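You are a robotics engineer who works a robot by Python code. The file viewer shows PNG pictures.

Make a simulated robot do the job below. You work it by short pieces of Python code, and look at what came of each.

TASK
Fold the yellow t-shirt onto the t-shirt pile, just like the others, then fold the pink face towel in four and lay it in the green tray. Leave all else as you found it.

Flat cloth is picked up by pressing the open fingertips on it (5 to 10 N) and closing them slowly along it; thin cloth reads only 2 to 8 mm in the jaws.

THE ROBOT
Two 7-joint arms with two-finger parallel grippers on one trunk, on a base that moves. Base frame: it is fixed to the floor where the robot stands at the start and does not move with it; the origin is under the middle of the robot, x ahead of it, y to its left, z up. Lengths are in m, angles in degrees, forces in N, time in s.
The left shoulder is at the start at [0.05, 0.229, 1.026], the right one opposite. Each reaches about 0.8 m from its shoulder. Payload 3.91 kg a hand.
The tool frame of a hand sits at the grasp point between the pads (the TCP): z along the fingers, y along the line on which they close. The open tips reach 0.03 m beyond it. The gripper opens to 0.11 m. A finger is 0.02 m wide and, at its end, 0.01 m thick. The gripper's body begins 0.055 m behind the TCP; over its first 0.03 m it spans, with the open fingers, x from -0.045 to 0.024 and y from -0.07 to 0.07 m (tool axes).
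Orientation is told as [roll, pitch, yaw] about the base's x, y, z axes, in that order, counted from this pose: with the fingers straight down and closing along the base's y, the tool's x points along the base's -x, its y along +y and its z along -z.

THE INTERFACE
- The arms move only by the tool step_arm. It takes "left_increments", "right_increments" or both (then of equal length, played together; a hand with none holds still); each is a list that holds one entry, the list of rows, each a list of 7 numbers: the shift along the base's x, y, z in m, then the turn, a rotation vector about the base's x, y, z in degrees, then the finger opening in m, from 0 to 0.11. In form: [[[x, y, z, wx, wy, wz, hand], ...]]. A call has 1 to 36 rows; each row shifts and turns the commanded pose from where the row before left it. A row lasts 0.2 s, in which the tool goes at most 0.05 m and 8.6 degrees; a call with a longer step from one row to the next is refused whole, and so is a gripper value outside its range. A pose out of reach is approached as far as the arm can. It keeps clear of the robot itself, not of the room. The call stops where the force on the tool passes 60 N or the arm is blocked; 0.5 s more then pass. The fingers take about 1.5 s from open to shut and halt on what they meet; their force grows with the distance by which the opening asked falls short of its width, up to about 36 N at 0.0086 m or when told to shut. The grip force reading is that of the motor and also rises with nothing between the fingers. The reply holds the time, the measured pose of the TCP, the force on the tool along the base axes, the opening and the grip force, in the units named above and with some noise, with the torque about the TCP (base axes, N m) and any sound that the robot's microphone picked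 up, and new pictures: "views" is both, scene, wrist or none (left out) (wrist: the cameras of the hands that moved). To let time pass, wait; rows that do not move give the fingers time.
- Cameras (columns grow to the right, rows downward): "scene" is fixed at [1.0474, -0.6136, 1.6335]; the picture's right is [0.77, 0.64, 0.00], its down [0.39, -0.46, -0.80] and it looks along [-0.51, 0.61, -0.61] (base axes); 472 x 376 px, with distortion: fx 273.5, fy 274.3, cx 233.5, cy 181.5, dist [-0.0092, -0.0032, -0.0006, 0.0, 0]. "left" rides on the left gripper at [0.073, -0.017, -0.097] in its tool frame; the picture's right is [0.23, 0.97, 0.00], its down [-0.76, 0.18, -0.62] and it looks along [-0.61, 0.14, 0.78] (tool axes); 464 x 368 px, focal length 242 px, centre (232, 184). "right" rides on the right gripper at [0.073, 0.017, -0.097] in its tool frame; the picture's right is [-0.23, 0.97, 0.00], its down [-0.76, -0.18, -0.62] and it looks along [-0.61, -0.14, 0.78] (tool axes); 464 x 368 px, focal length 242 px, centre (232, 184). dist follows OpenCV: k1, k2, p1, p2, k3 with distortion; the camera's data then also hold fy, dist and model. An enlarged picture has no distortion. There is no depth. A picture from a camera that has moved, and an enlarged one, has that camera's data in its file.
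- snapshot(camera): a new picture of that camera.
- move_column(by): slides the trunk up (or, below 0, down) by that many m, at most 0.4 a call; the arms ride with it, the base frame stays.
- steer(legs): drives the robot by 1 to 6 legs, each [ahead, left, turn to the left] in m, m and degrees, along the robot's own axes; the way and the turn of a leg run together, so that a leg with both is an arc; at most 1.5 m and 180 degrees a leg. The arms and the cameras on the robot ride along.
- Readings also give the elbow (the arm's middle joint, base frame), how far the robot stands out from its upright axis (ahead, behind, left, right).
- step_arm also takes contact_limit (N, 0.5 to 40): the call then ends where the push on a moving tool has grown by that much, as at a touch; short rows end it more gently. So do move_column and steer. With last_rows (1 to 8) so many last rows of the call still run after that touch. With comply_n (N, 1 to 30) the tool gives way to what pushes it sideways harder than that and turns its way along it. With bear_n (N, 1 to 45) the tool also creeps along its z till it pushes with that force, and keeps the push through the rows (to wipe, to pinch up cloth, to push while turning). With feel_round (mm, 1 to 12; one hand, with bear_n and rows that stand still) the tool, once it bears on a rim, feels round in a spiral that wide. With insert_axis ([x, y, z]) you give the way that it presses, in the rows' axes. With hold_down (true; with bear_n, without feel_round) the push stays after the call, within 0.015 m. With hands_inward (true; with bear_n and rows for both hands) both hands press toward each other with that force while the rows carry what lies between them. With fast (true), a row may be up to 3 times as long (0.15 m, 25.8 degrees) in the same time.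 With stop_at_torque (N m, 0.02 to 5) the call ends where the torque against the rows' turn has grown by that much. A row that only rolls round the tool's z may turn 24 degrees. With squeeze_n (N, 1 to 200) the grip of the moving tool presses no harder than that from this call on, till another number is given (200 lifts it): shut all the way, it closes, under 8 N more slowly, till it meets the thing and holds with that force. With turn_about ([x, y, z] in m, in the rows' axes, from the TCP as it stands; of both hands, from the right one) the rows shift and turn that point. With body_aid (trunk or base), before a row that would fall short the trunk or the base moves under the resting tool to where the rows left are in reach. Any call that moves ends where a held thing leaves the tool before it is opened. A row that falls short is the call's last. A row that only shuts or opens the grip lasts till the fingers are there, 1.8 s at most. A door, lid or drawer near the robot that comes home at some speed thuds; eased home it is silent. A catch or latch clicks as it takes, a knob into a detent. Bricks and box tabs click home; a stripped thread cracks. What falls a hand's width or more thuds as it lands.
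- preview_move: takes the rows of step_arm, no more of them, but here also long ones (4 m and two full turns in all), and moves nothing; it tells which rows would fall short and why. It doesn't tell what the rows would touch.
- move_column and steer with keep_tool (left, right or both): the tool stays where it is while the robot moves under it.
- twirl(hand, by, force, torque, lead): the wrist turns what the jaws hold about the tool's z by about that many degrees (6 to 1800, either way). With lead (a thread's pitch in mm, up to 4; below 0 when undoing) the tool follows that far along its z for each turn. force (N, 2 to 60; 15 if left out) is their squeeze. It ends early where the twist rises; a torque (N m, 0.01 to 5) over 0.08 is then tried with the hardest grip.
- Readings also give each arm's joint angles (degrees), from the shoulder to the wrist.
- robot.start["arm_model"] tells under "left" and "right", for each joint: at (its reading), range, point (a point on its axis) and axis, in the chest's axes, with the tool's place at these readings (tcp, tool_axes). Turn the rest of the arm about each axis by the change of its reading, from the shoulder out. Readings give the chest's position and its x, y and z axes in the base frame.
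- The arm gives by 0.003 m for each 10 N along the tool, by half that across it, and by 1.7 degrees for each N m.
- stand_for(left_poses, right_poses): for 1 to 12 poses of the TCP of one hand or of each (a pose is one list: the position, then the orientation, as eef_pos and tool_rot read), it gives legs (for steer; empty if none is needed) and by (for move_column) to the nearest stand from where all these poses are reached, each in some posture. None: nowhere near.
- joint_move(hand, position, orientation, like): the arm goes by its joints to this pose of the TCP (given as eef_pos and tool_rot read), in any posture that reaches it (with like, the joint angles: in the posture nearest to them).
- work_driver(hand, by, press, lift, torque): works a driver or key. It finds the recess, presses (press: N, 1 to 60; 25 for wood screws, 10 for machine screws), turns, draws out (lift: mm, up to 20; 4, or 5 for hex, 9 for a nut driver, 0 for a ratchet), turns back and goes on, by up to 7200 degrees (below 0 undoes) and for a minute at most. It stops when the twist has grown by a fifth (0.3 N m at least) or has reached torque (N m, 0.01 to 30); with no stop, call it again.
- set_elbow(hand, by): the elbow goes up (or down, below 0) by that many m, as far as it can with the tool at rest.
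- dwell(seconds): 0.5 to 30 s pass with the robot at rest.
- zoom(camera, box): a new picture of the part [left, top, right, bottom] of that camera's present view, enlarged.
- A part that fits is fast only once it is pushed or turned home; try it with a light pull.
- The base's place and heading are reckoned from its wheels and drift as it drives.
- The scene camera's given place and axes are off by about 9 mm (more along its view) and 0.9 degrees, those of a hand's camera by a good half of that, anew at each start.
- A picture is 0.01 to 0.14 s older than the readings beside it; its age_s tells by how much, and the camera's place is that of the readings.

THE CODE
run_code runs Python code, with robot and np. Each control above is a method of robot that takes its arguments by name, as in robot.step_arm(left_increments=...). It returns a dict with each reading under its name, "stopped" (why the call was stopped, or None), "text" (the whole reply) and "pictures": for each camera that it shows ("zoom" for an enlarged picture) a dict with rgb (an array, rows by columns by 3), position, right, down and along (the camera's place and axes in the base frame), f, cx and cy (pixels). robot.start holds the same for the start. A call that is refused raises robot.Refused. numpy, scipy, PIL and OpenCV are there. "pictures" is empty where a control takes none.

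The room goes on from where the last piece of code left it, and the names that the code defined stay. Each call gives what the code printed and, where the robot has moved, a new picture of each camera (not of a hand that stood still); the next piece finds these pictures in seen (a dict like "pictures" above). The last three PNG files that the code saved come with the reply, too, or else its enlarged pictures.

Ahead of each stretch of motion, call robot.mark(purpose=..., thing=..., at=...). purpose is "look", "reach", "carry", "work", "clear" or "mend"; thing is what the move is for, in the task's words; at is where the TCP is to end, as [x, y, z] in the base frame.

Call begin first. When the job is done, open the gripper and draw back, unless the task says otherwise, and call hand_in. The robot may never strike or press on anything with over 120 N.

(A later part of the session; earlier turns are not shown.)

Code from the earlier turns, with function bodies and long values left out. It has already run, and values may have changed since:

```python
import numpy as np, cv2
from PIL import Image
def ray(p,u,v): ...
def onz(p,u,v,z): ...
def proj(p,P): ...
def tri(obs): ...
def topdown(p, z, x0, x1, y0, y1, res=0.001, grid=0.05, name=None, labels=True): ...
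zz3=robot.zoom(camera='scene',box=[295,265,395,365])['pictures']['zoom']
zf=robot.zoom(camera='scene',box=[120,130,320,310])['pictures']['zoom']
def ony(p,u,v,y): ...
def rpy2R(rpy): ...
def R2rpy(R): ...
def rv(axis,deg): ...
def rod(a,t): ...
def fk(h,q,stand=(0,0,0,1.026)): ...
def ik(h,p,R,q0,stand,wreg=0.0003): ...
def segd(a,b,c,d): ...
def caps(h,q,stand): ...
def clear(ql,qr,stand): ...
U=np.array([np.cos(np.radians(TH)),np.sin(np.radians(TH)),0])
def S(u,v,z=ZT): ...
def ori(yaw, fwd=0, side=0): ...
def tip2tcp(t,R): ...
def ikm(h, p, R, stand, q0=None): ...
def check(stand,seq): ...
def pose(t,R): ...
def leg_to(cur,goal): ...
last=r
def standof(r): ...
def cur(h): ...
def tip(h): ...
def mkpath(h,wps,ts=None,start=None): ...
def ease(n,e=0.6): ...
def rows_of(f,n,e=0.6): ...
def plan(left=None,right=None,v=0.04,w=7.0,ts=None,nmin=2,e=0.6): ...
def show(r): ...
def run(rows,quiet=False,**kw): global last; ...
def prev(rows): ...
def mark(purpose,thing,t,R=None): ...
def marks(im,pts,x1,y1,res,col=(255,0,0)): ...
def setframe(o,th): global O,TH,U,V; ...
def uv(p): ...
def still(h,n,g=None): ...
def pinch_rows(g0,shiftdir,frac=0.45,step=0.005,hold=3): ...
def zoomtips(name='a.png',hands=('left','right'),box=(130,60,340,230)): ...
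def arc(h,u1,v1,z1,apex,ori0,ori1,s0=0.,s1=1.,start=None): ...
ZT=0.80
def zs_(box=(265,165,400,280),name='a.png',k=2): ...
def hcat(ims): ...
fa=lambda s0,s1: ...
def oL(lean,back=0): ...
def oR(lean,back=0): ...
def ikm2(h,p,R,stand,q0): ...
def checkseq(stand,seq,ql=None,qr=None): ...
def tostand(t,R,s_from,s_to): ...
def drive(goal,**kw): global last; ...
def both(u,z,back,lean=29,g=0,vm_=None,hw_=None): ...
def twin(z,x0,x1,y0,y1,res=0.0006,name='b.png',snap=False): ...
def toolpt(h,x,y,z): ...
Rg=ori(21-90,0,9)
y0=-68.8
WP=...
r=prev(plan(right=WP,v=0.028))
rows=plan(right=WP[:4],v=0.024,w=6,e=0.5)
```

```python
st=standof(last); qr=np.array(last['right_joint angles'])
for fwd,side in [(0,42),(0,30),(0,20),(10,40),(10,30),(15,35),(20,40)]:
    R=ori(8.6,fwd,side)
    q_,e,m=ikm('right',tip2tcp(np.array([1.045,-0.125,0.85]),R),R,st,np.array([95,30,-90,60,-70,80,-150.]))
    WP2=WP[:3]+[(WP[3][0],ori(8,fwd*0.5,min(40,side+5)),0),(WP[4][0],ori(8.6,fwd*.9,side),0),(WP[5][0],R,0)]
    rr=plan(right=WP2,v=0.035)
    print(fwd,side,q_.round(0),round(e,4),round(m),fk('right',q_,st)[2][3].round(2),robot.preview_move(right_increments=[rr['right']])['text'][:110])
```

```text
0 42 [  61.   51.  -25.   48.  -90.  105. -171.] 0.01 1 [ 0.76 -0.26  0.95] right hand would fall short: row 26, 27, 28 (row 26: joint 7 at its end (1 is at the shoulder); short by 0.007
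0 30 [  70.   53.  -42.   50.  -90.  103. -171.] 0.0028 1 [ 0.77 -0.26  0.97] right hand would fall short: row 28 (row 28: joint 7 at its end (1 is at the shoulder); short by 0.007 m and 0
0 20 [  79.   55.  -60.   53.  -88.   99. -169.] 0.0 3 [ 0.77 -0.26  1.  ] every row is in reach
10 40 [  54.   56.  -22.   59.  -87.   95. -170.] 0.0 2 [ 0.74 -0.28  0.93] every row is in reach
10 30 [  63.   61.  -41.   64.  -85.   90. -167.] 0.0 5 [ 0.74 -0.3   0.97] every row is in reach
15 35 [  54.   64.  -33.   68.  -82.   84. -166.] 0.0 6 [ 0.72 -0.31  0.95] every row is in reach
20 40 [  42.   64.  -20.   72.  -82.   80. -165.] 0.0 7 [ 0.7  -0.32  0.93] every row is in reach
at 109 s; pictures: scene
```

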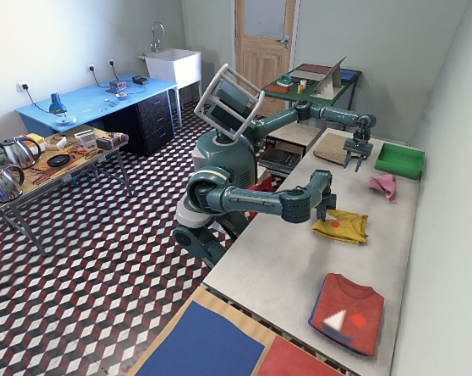

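```python
WP=[(np.array([0.800,0.245,0.86]),ori(y0+4,0,24),0),
    (np.array([0.865,0.185,0.90]),ori(y0+32,0,36),0),
    (np.array([0.965,0.135,0.915]),ori(y0+62,0,36),0),
    (np.array([1.014,0.06,0.925]),ori(y0+77.5,2,34),0)]
rows=plan(right=WP,v=0.024,w=6,e=0.5)
r=prev(rows)
if 'every row' in r['text']:
    mark('carry','yellow t-shirt',np.array([1.045,-0.125,0.85]),ori(9,5,25))
    run(rows,views='both')
    q=zs_((295,210,400,320))
    topdown(q,ZT+0.01,0.8,1.2,-0.15,0.42,res=0.0007,grid=0.05,name='c.png')
```

```text
rows 21 preview: every row is in reach
left tip [0.7995 0.4994 0.9297] rot [0.0, 15.3, 95.3] F [0.0, -0.2, -0.3] open 0.0392 grip 0.1 q [112, 38, -106, 68, -58, 91, -77] elb [0.5, 0.57, 1.12]
right tip [1.0157 0.0592 0.9212] rot [33.7, -1.8, 6.9] F [0.0, -0.4, -0.2] open 0.0076 grip 33.5 q [103, 50, -97, 67, -56, 77, -150] elb [0.78, -0.24, 1.07]
['clock: 113.6', "right joints allow a turn about the tool's z of: [340.0, -20.0]", 'chest position: [0.3722, 0.0913, 1.0254]', 'stops so far: 1']
at 114 s; pictures: scene, right, a.png, c.png
```

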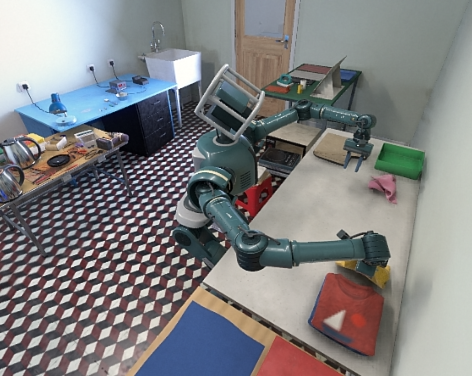

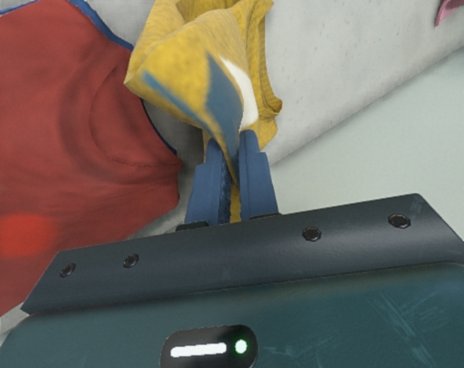

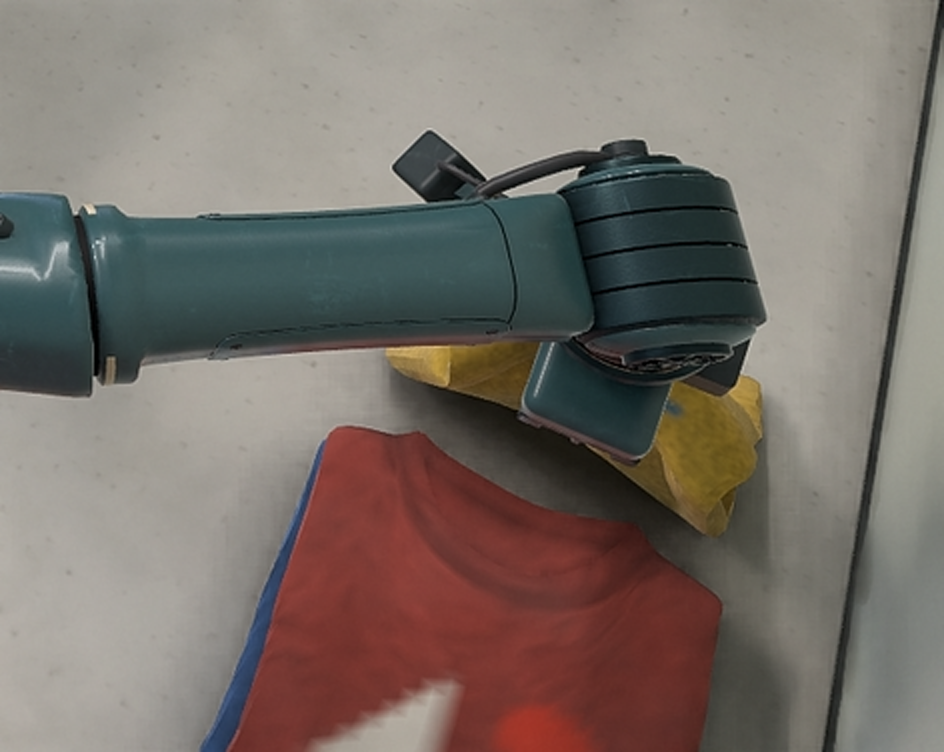

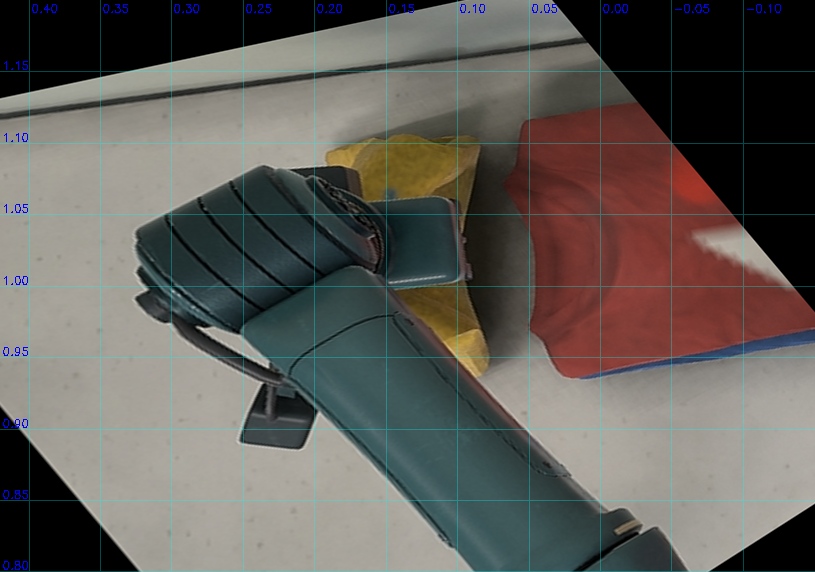

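```python
pr=last['pictures']['right']
zr=robot.zoom(camera='right',box=[90,0,320,180])['pictures']['zoom']
Image.fromarray(cv2.resize(zr['rgb'],None,fx=2,fy=2,interpolation=cv2.INTER_CUBIC)).save('b.png')
q=zs_((325,235,400,300))
# pile corners: hand camera against scene camera
zp=robot.zoom(camera='scene',box=[295,210,400,320])['pictures']['zoom']
print('collar tip far',tri([(pr,178,152),(zp,638/2,523/2)]))
print('shoulder far',tri([(pr,181,203),(zp,720/2,598/2)]))
print('collar tip near',tri([(pr,131,47),(zp,420/2,432/2)]))
a=topdown(pr,ZT+.025,0.88,1.18,-0.12,0.26,res=0.0005,grid=0.02); marks(a,[tip('right')],1.18,0.26,0.0005); Image.fromarray(a).save('c.png')
```

```text
collar tip far (array([1.06801593, 0.06436611, 0.80805224]), [0.006607366092405903, 0.006607366092405796])
shoulder far (array([1.11341337, 0.04319429, 0.82377465]), [0.000163400516240417, 0.00016340051624042886])
collar tip near (array([0.96667698, 0.04583091, 0.81287287]), [0.004755774366188131, 0.004755774366187818])
at 114 s; pictures: b.png, a.png, c.png
```

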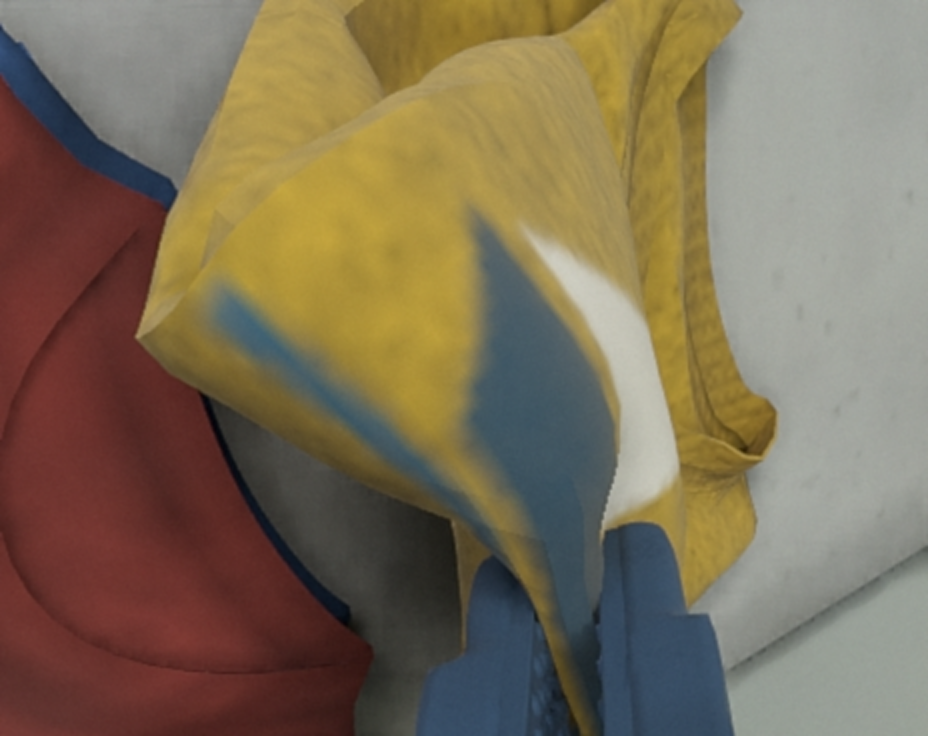

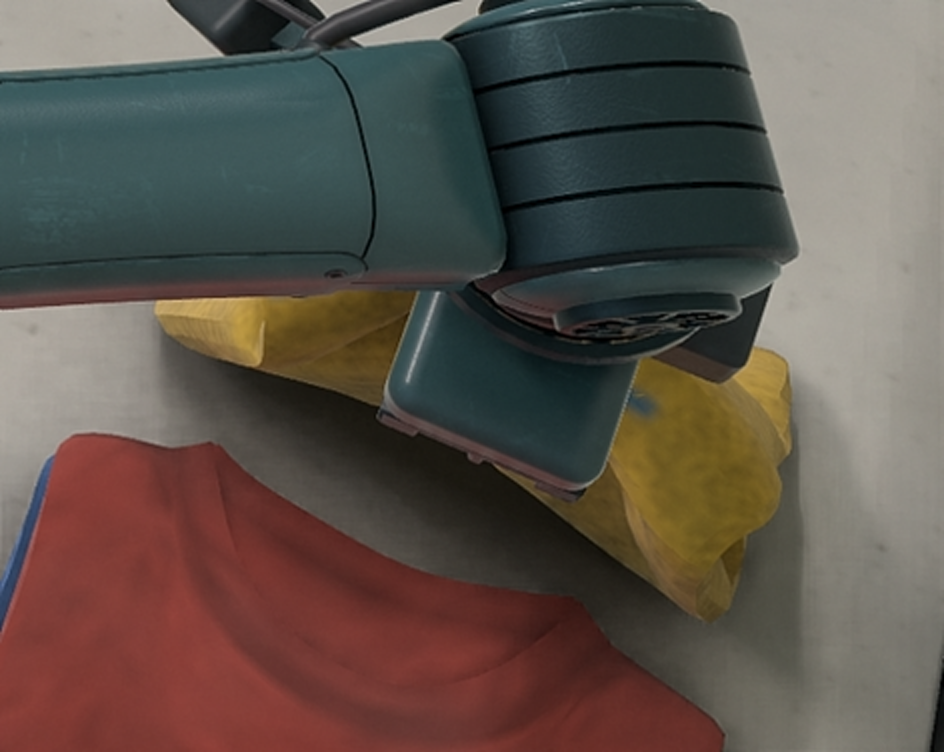

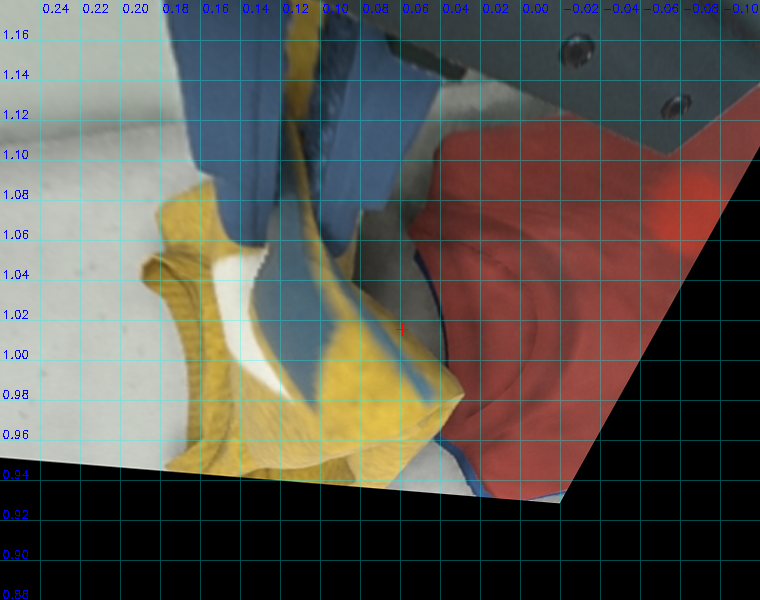

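```python
WP=[(np.array([1.028,-0.02,0.905]),ori(9,3,36),0),(np.array([1.040,-0.10,0.875]),ori(9,6,32),0)]
rows=plan(right=WP,v=0.016,w=6,e=0.5)
r=prev(rows)
if 'every row' in r['text']:
    run(rows,views='both')
    q=zs_((295,240,400,365))
    pr=last['pictures']['right']
    a=topdown(pr,ZT+.03,0.88,1.18,-0.22,0.16,res=0.0005,grid=0.02); marks(a,[tip('right')],1.18,0.16,0.0005); Image.fromarray(a).save('c.png')
```

```text
rows 14 preview: every row is in reach
left tip [0.7994 0.4994 0.9296] rot [0.0, 15.3, 95.3] F [0.0, 0.0, 0.0] open 0.0392 grip 0.0 q [112, 38, -106, 68, -58, 91, -77] elb [0.5, 0.57, 1.12]
right tip [ 1.0398 -0.0996  0.8748] rot [32.1, -5.3, 6.2] F [-0.2, 0.3, 0.0] open 0.0076 grip 33.8 q [99, 63, -97, 61, -56, 81, -171] elb [0.75, -0.3, 1.05]
['clock: 117.1', "right joints allow a turn about the tool's z of: [350.0, 0.0]", 'chest position: [0.3723, 0.0913, 1.0264]', 'stops so far: 1']
at 117 s; pictures: scene, right, a.png, c.png
```

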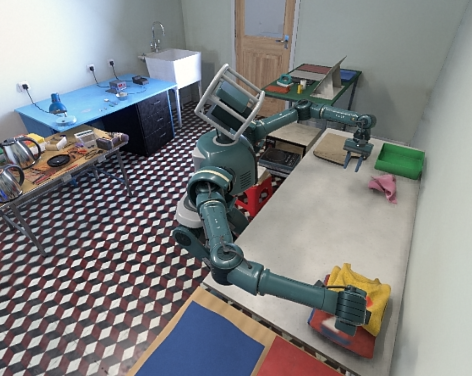

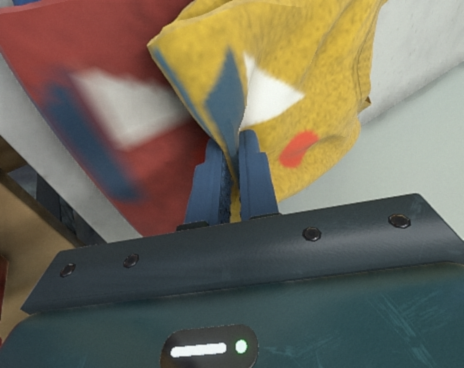

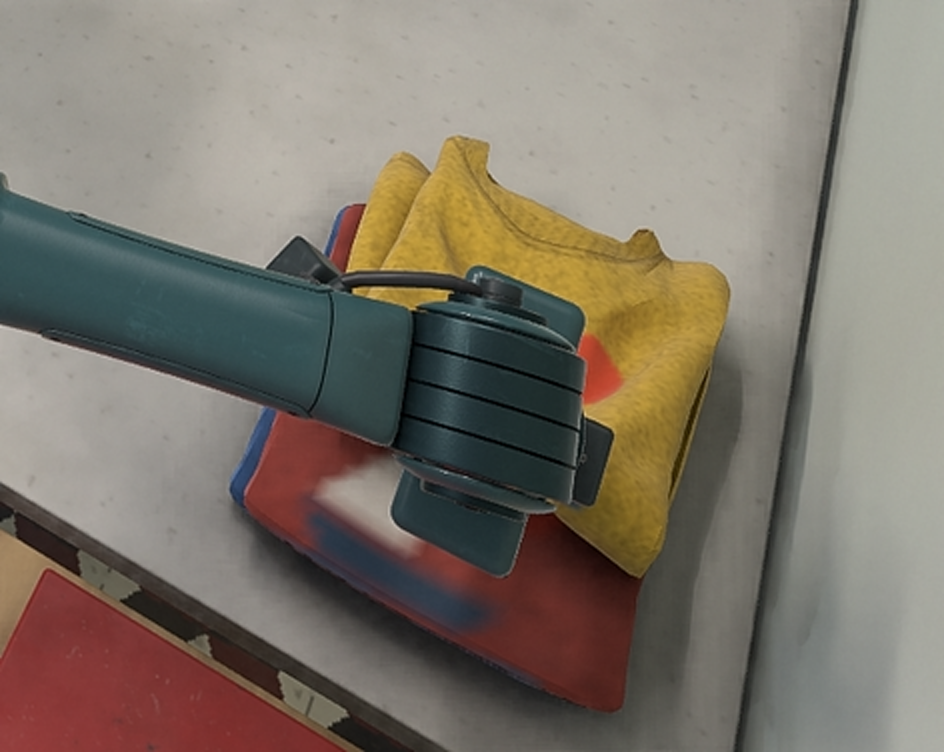

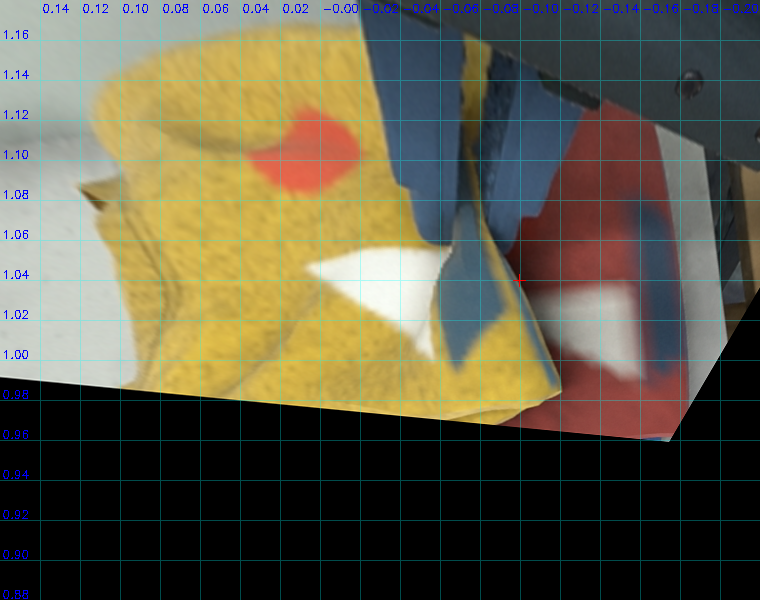

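```python
a=topdown(q,ZT+0.045,0.88,1.18,-0.22,0.16,res=0.0005,grid=0.02)
b=topdown(zz3,ZT+0.023,0.88,1.18,-0.22,0.16,res=0.0005,grid=0.02)
Image.fromarray(np.vstack([a,b])).save('c.png')
for o in [(9,6,24),(9,10,26),(7,8,26),(10,12,28)]:
    rows=plan(right=[(np.array([1.045,-0.128,0.842]),ori(*o),0)],v=0.01)
    print(o); prev(rows)
```

```text
(9, 6, 24)
rows 6 preview: every row is in reach
(9, 10, 26)
rows 6 preview: every row is in reach
(7, 8, 26)
rows 6 preview: every row is in reach
(10, 12, 28)
rows 6 preview: every row is in reach
at 117 s; pictures: scene, c.png
```

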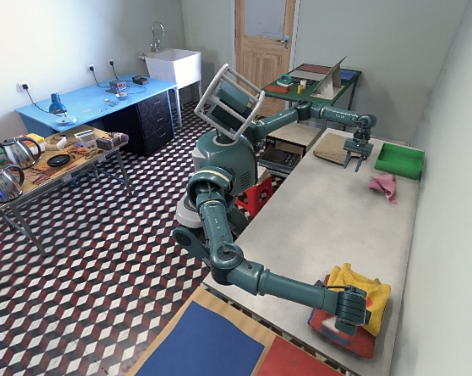

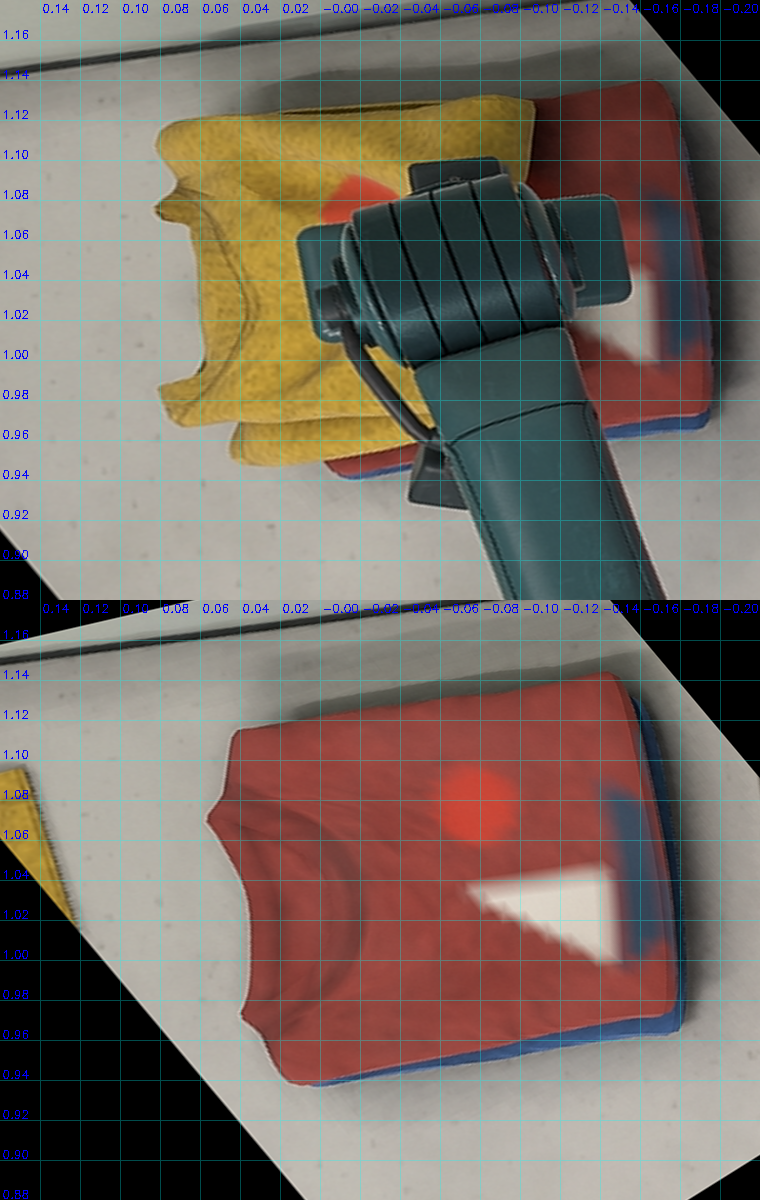

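```python
Rp=ori(9.5,6,26)
rows=plan(right=[(np.array([1.044,-0.122,0.856]),ori(9.2,6,28),0),(np.array([1.047,-0.131,0.839]),Rp,0)],v=0.009)
r=prev(rows)
if 'every row' in r['text']:
    run(rows,contact_limit=4,views='both')
    q=zs_((295,240,400,365))
    topdown(q,ZT+0.04,0.88,1.18,-0.22,0.16,res=0.0005,grid=0.02,name='c.png')
```

```text
rows 7 preview: every row is in reach
left tip [0.7993 0.4995 0.9296] rot [0.0, 15.3, 95.3] F [0.3, 0.2, -0.1] open 0.0392 grip 0.1 q [112, 38, -106, 68, -58, 91, -77] elb [0.5, 0.57, 1.12]
right tip [ 1.0448 -0.125   0.8532] rot [27.5, -5.4, 6.3] F [0.2, -0.3, 2.0] open 0.0076 grip 33.5 q [96, 64, -95, 59, -62, 82, -172] elb [0.74, -0.3, 1.04]
['clock: 119.5', "right joints allow a turn about the tool's z of: [350.0, 0.0]", 'chest position: [0.3721, 0.0913, 1.0261]', 'stops so far: 1', "stopped in row 6 (right hand): the force on the tool changed by as much as was asked; the commanded pose now lies on the row's line, as far along as the tool got"]
at 120 s; pictures: scene, right, a.png, c.png
```

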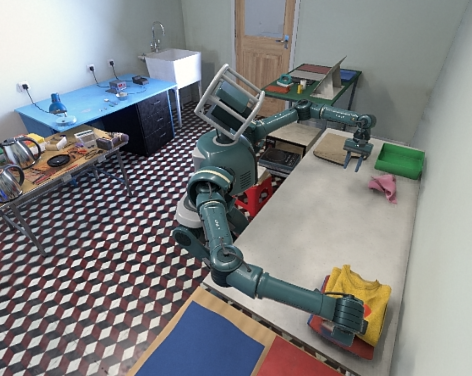

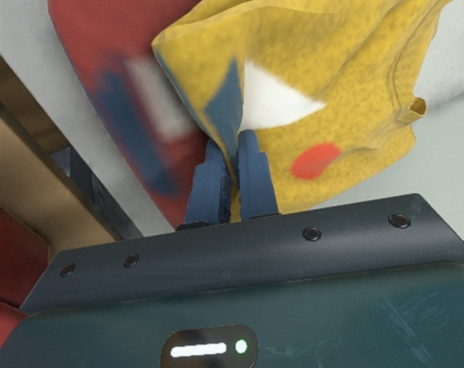

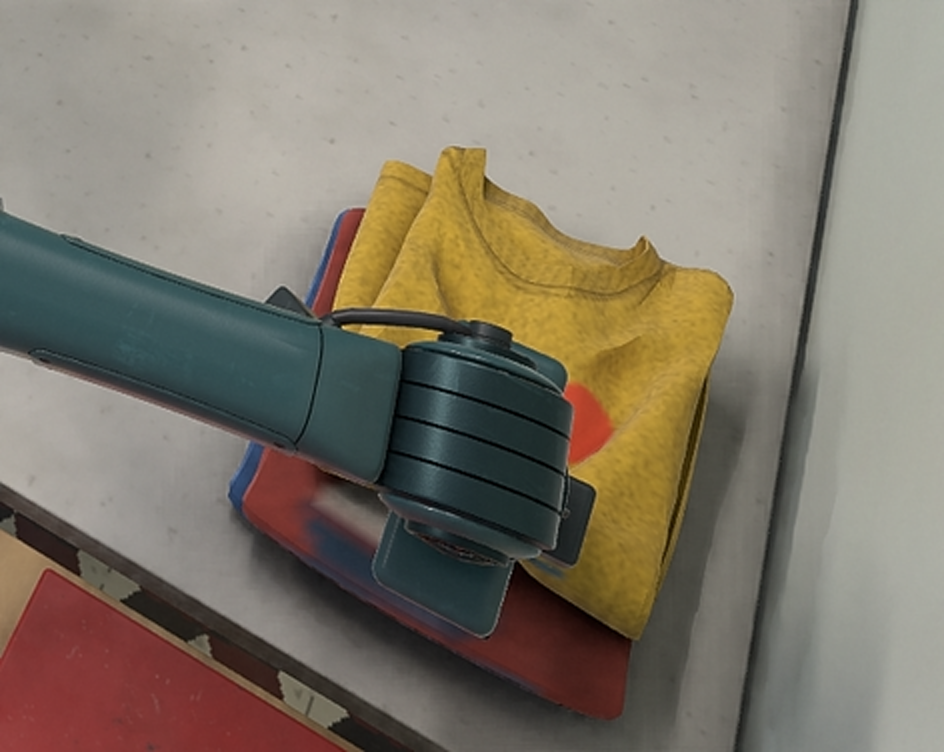

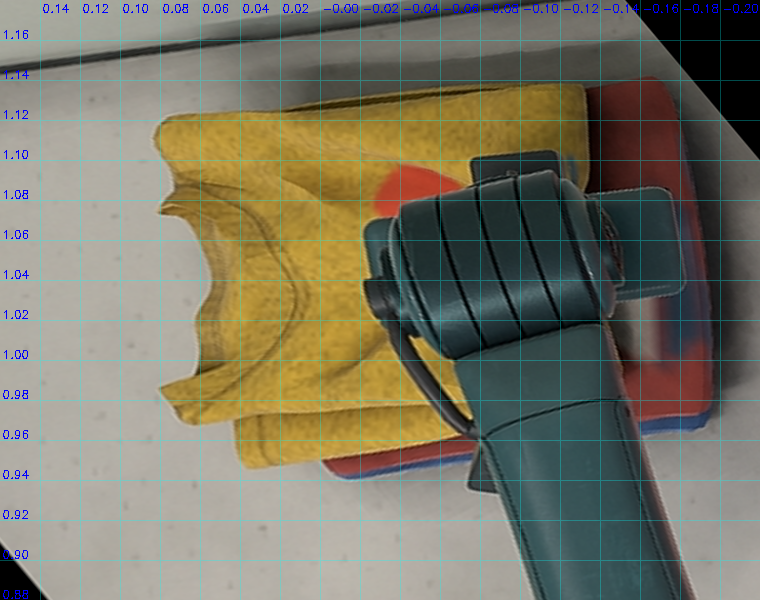

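```python
Rp=ori(9,8,23)
rows=plan(right=[(np.array([1.044,-0.128,0.859]),ori(9.2,6.5,26),0),(np.array([1.044,-0.141,0.858]),Rp,0)],v=0.007)
r=prev(rows)
if 'every row' in r['text']:
    mark('carry','yellow t-shirt',np.array([1.044,-0.141,0.858]),Rp)
    run(rows,contact_limit=4,views='both')
    q=zs_((295,240,400,365))
    topdown(q,ZT+0.05,0.88,1.18,-0.22,0.16,res=0.0005,grid=0.02,name='c.png')
```

```text
rows 3 preview: every row is in reach
left tip [0.7993 0.4994 0.9297] rot [0.0, 15.3, 95.3] F [0.3, 0.1, 0.0] open 0.0392 grip 0.1 q [112, 38, -106, 68, -58, 91, -77] elb [0.5, 0.57, 1.12]
right tip [ 1.0441 -0.1411  0.8576] rot [22.9, -7.2, 6.1] F [-0.1, 0.6, 0.2] open 0.0076 grip 33.8 q [98, 66, -96, 63, -67, 81, -170] elb [0.74, -0.31, 1.04]
['clock: 120.8', "right joints allow a turn about the tool's z of: [350.0, 0.0]", 'chest position: [0.3722, 0.0913, 1.0262]', 'stops so far: 1']
at 121 s; pictures: scene, right, a.png, c.png
```

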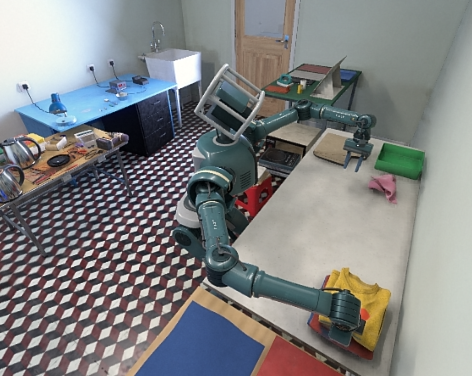

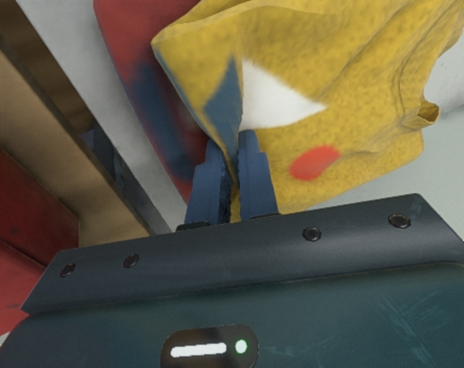

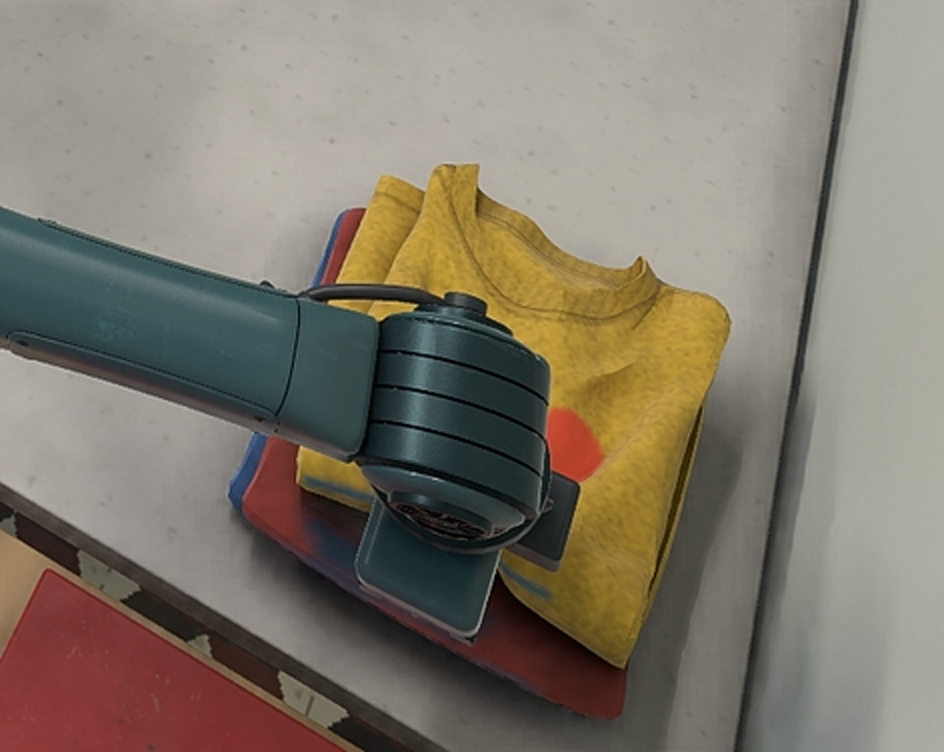

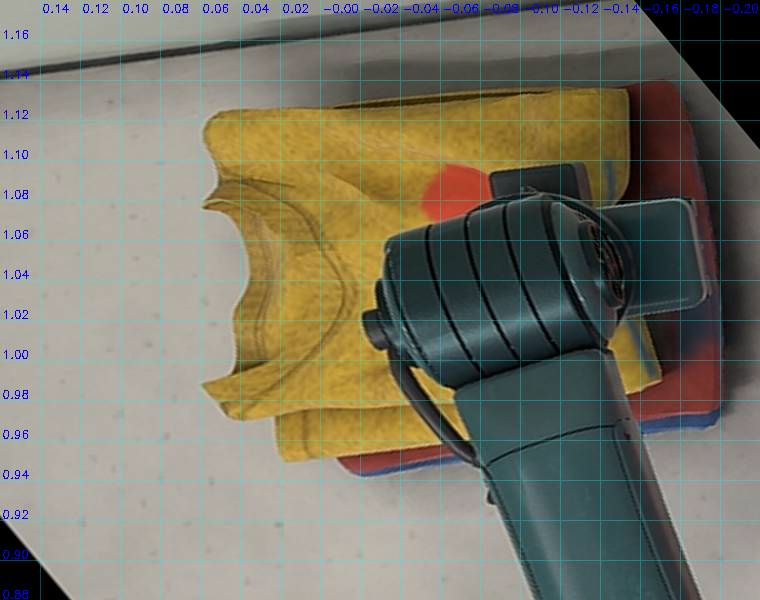

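```python
mark('clear','yellow t-shirt',np.array([1.046,-0.16,0.868]),ori(6,8,4))
rows=plan(right=[(np.array([1.045,-0.148,0.862]),ori(8,8,14),0.022),(np.array([1.046,-0.160,0.867]),ori(6,8,3),0.046)],ts=np.array([0,.45,1]),w=4,nmin=6,e=0.1)
r=prev(rows)
if 'every row' in r['text']:
    run(rows,views='both')
    q=zs_((295,240,400,365))
    zoomtips('b.png',hands=('right',),box=(60,0,400,260))
```

```text
rows 6 preview: every row is in reach
left tip [0.7994 0.4994 0.9297] rot [0.0, 15.3, 95.3] F [-0.1, -0.3, 0.2] open 0.0392 grip 0.0 q [112, 38, -106, 68, -58, 91, -77] elb [0.5, 0.57, 1.12]
right tip [ 1.0463 -0.1595  0.8664] rot [3.3, -8.1, 5.5] F [0.0, -0.3, 0.0] open 0.0461 grip 0.1 q [104, 63, -100, 70, -85, 85, -158] elb [0.74, -0.3, 1.06]
['clock: 122.5', "right joints allow a turn about the tool's z of: [330.0, -10.0]", 'chest position: [0.3722, 0.0913, 1.0262]', 'stops so far: 1']
at 122 s; pictures: scene, right, a.png, b.png
```

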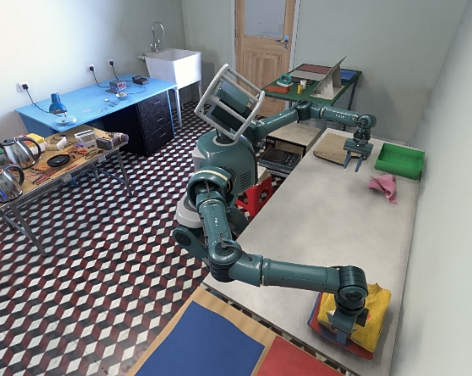

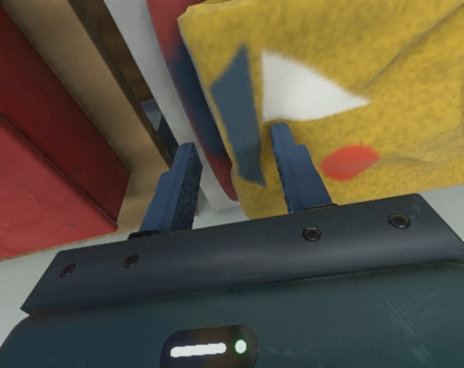

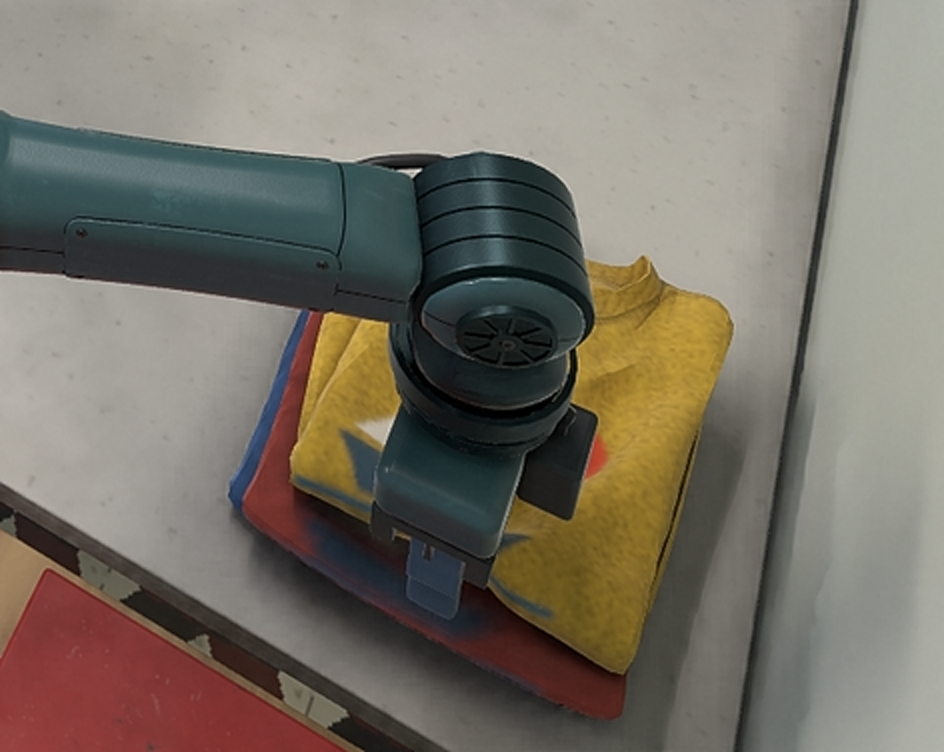

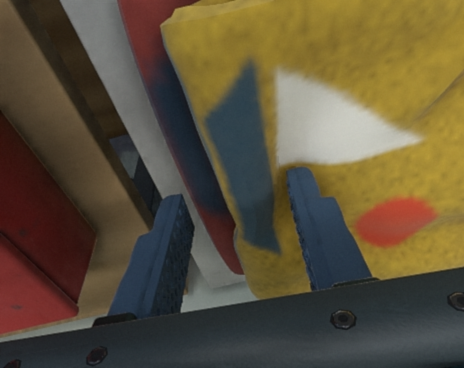

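```python
WP=[(np.array([1.047,-0.185,0.874]),ori(5,8,0),0.046),(np.array([1.02,-0.19,0.92]),ori(3,10,0),0.046),(np.array([0.84,-0.06,0.95]),ori(-10,10,0),0.046)]
rows=plan(right=WP,ts=np.array([0,.22,.45,1]),v=0.04,e=0.4)
r=prev(rows)
if 'every row' in r['text']:
    mark('clear','yellow t-shirt',WP[-1][0],WP[-1][1])
    run(rows,views='both')
    q=zs_((300,255,400,365))
    topdown(q,ZT+0.06,0.88,1.18,-0.22,0.16,res=0.0005,grid=0.02,name='c.png')
```

```text
rows 13 preview: every row is in reach
left tip [0.7995 0.4992 0.9297] rot [0.0, 15.3, 95.3] F [0.2, -0.2, -0.1] open 0.0392 grip 0.0 q [112, 38, -106, 68, -58, 91, -77] elb [0.5, 0.57, 1.12]
right tip [ 0.8392 -0.0605  0.9505] rot [-0.1, -10.0, -10.1] F [0.1, -0.3, 0.0] open 0.0461 grip 0.0 q [119, 70, -94, 121, -79, 103, -97] elb [0.71, -0.33, 1.09]
['clock: 125.5', "right joints allow a turn about the tool's z of: [270.0, -70.0]", 'chest position: [0.3723, 0.0911, 1.0264]', 'stops so far: 1']
at 125 s; pictures: scene, right, a.png, c.png
```

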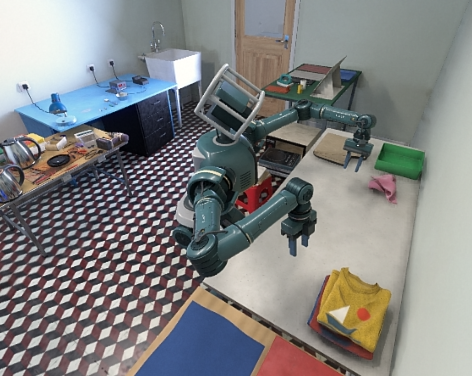

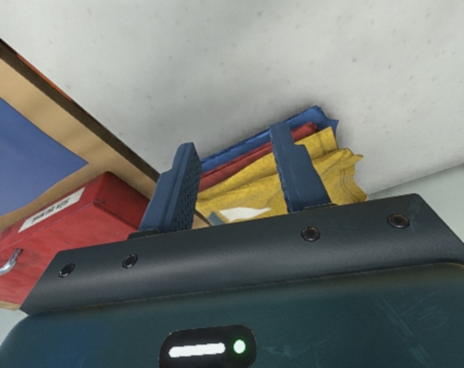

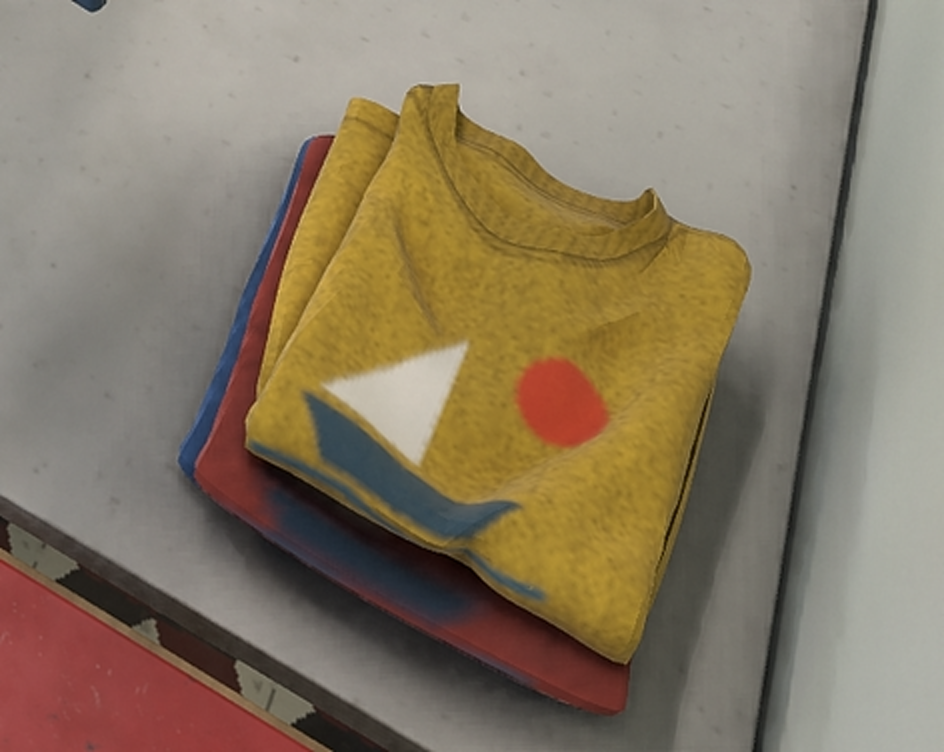

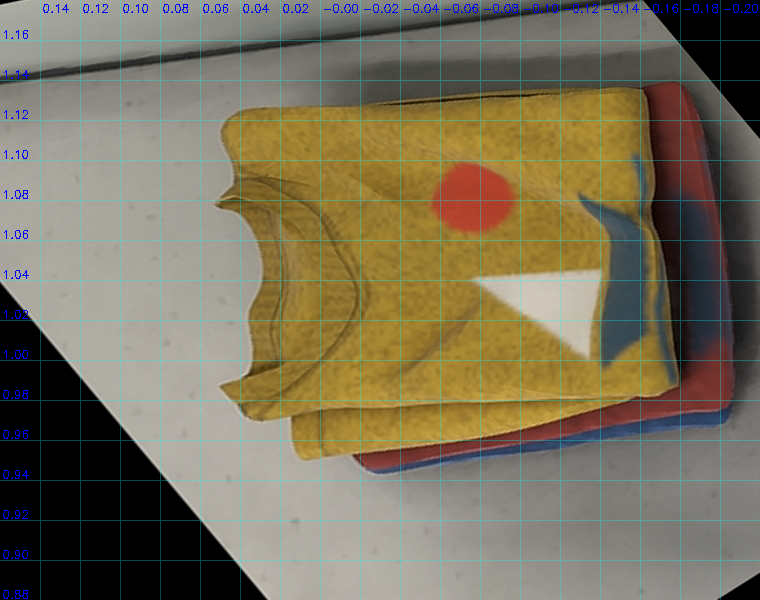

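```python
zr=robot.zoom(camera='right',box=[180,90,380,240])['pictures']['zoom']
Image.fromarray(cv2.resize(zr['rgb'],None,fx=2,fy=2,interpolation=cv2.INTER_CUBIC)).save('b.png')
qt=zs_((360,165,405,210),'a.png')
zl=robot.zoom(camera='left',box=[0,90,170,230])['pictures']['zoom']
Image.fromarray(cv2.resize(zl['rgb'],None,fx=2,fy=2,interpolation=cv2.INTER_CUBIC)).save('c.png')
```

```text
at 125 s; pictures: b.png, a.png, c.png
```

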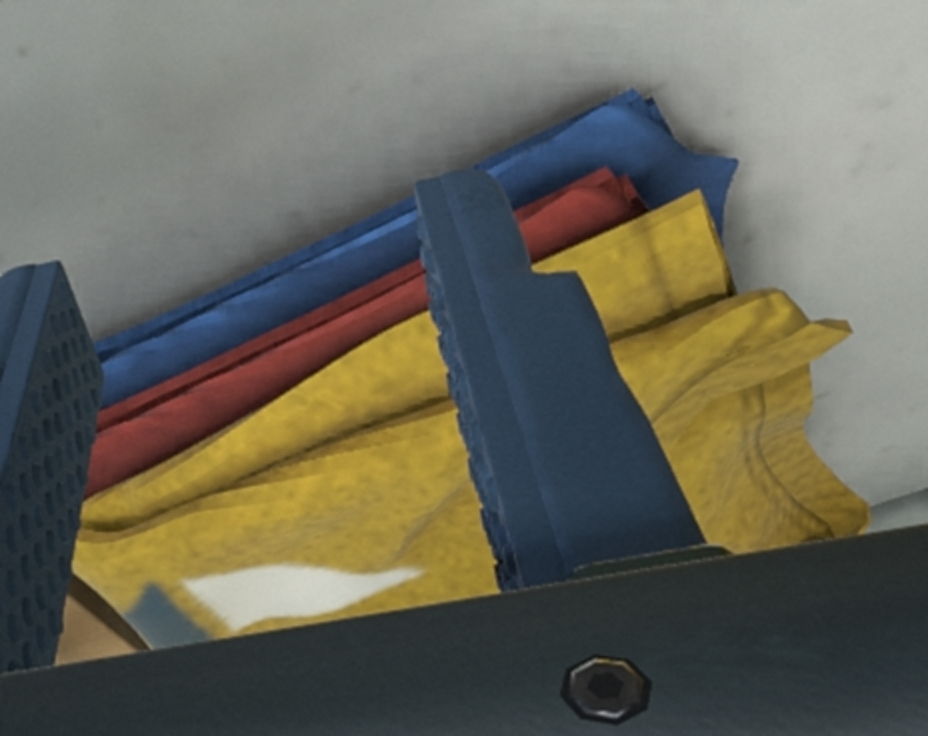

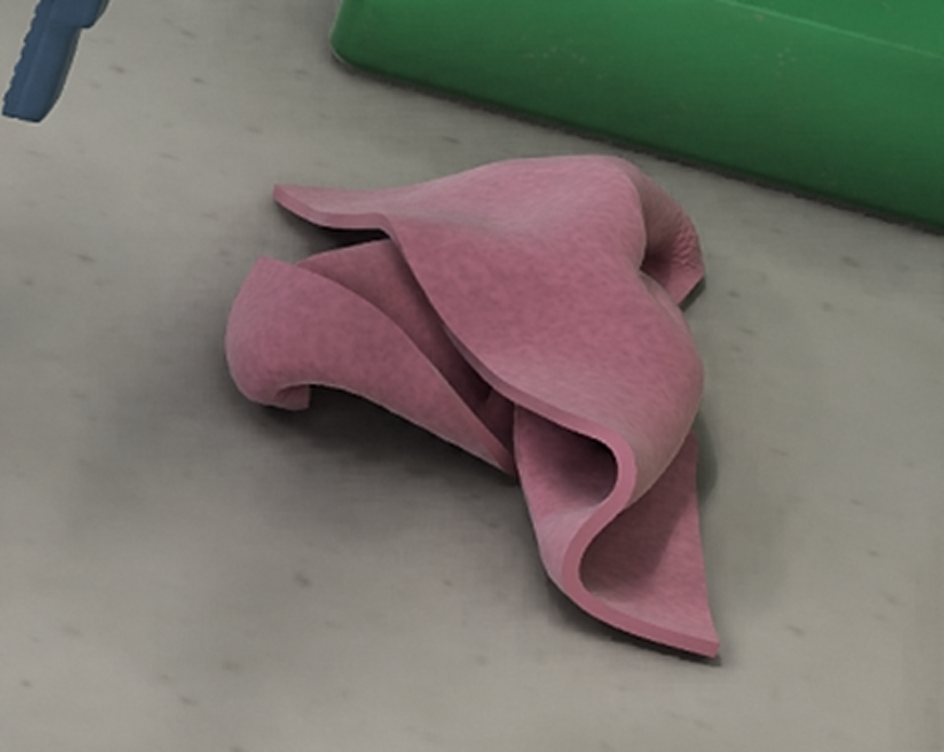

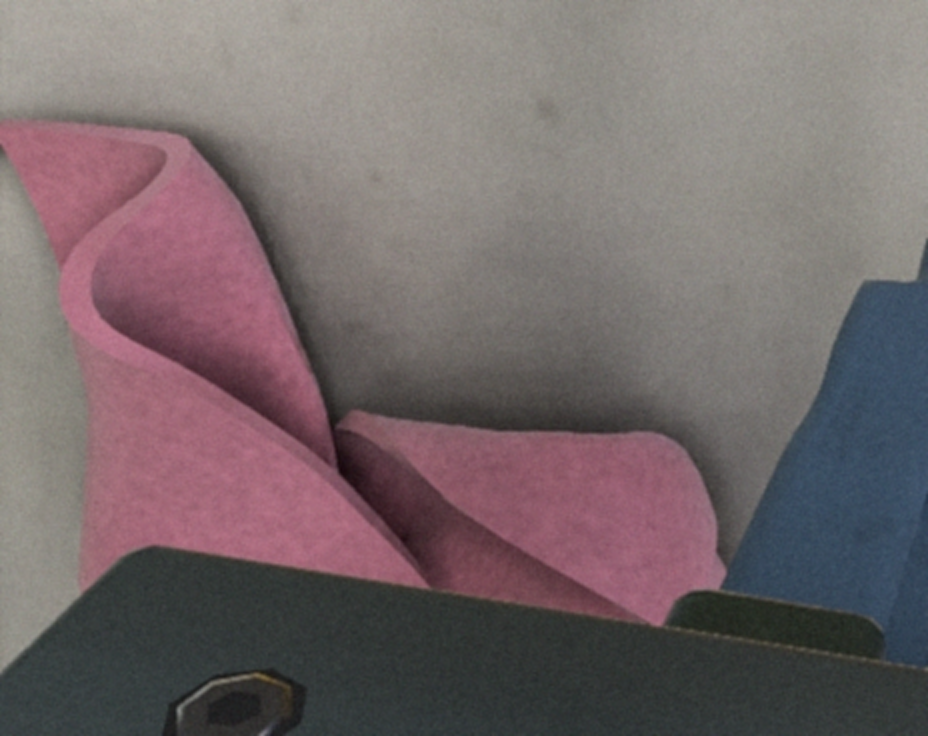

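```python
qs=robot.zoom(camera='scene',box=[300,255,400,365])['pictures']['zoom']
for n,a,b in [('sail',(420,572),(469,341)),('collar',(850,330),(458,86)),('hem',(700,190),(350,98)),('sail base',(183,582),(322,385))]:
    print(n,tri([(zr,a[0]/2,a[1]/2),(qs,b[0]/2,b[1]/2)]))
print('A',tri([(zl,2/2,128/2),(qt,716/2,648/2)]))
print('bend1',tri([(zl,180/2,148/2),(qt,570/2,578/2)]))
print('bend2',tri([(zl,78/2,295/2),(qt,626/2,470/2)]))
print('roll end',tri([(zl,345/2,415/2),(qt,510/2,475/2)]))
for z in (0.80,0.81,0.82,0.83): print('B at z',z,onz(qt,277/2,190/2,z))
qy=zs_((365,130,435,190),'a.png')
print('knee',ony(zf,425/2,410/2,0.13),ony(zf,450/2,410/2,0.15),ony(zf,298/2,545/2,-0.10))
import glob; print(sorted(glob.glob('*'))[:40])
```

```text
sail (array([ 1.03998593, -0.07803702,  0.86049133]), [0.0028202049851552865, 0.0028202049851551838])
collar (array([0.98730247, 0.048354  , 0.85904178]), [0.0011536982438420296, 0.0011536982438420942])
hem (array([0.94648764, 0.02322898, 0.8382601 ]), [0.0023256493312563036, 0.0023256493312562273])
sail base (array([ 1.00012119, -0.14191322,  0.86935035]), [0.0022347503431860124, 0.0022347503431857977])
A (array([1.0206569 , 0.56510047, 0.80503361]), [0.0013889215230683005, 0.0013889215230680225])
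bend1 (array([0.98268   , 0.55549307, 0.8152677 ]), [0.0013672917298555999, 0.001367291729855822])
bend2 (array([0.98335075, 0.57862469, 0.83923158]), [0.0007731750828395473, 0.0007731750828394569])
roll end (array([0.95600196, 0.6073295 , 0.80450585]), [0.0008313909768133433, 0.000831390976813199])
B at z 0.8 [0.85902381 0.71262281 0.8       ]
B at z 0.81 [0.86128387 0.69671132 0.81      ]
B at z 0.82 [0.86354393 0.68079983 0.82      ]
B at z 0.83 [0.865804   0.66488834 0.83      ]
knee [0.2341056  0.13       0.46023802] [0.26291727 0.15       0.46373297] [ 0.22109591 -0.1         0.38493741]
['a.png', 'b.png', 'c.png', 'now.json', 'pics', 'printed.txt']
at 125 s; pictures: a.png
```

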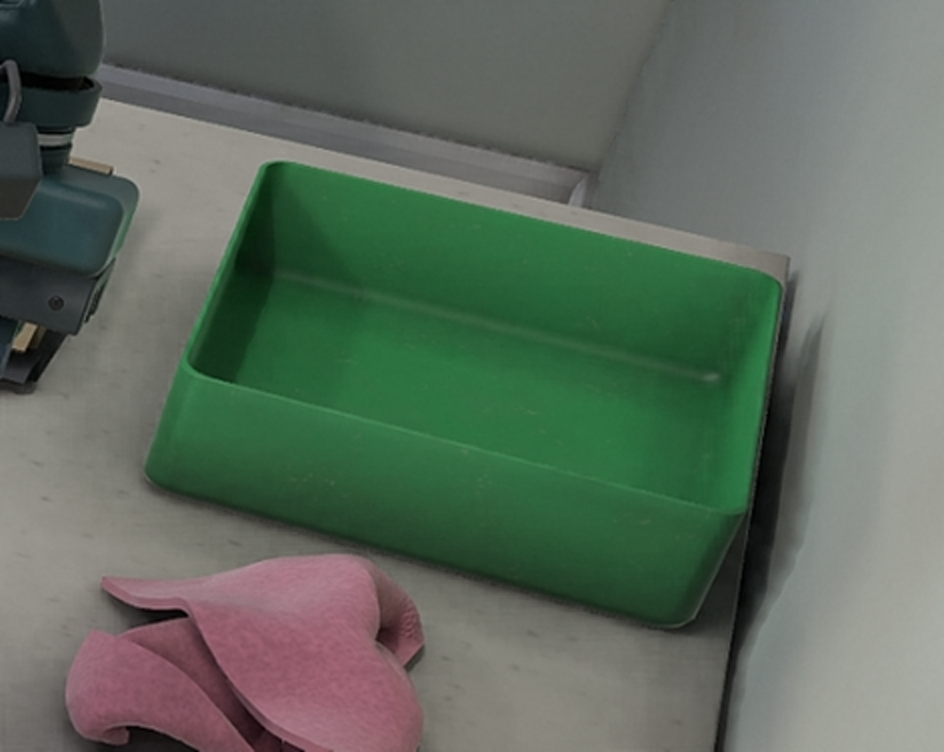

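```python
print('bottom',onz(qy,148/2,480/2,0.80).round(3),onz(qy,690/2,626/2,0.80).round(3))
for h in (0.845,0.855,0.865):
    print(h,[onz(qy,u/2,v/2,h).round(3)[:2].tolist() for u,v in [(184,368),(745,520),(784,276),(264,158)]])
print('floor far',onz(qy,277/2,275/2,0.803).round(3),onz(qy,714/2,377/2,0.803).round(3))
zw=robot.zoom(camera='scene',box=[300,120,440,260])['pictures']['zoom']
topdown(zw,0.803,0.45,1.15,0.25,1.1,res=0.001,grid=0.05,name='a.png')
```

```text
bottom [0.848 0.8   0.8  ] [1.051 0.834 0.8  ]
0.845 [[0.843, 0.82], [1.051, 0.848], [1.022, 1.069], [0.813, 1.032]]
0.855 [[0.846, 0.802], [1.051, 0.83], [1.023, 1.048], [0.816, 1.011]]
0.865 [[0.848, 0.784], [1.051, 0.811], [1.023, 1.026], [0.819, 0.99]]
floor far [0.84  1.007 0.803] [1.016 1.041 0.803]
at 125 s; pictures: a.png
```

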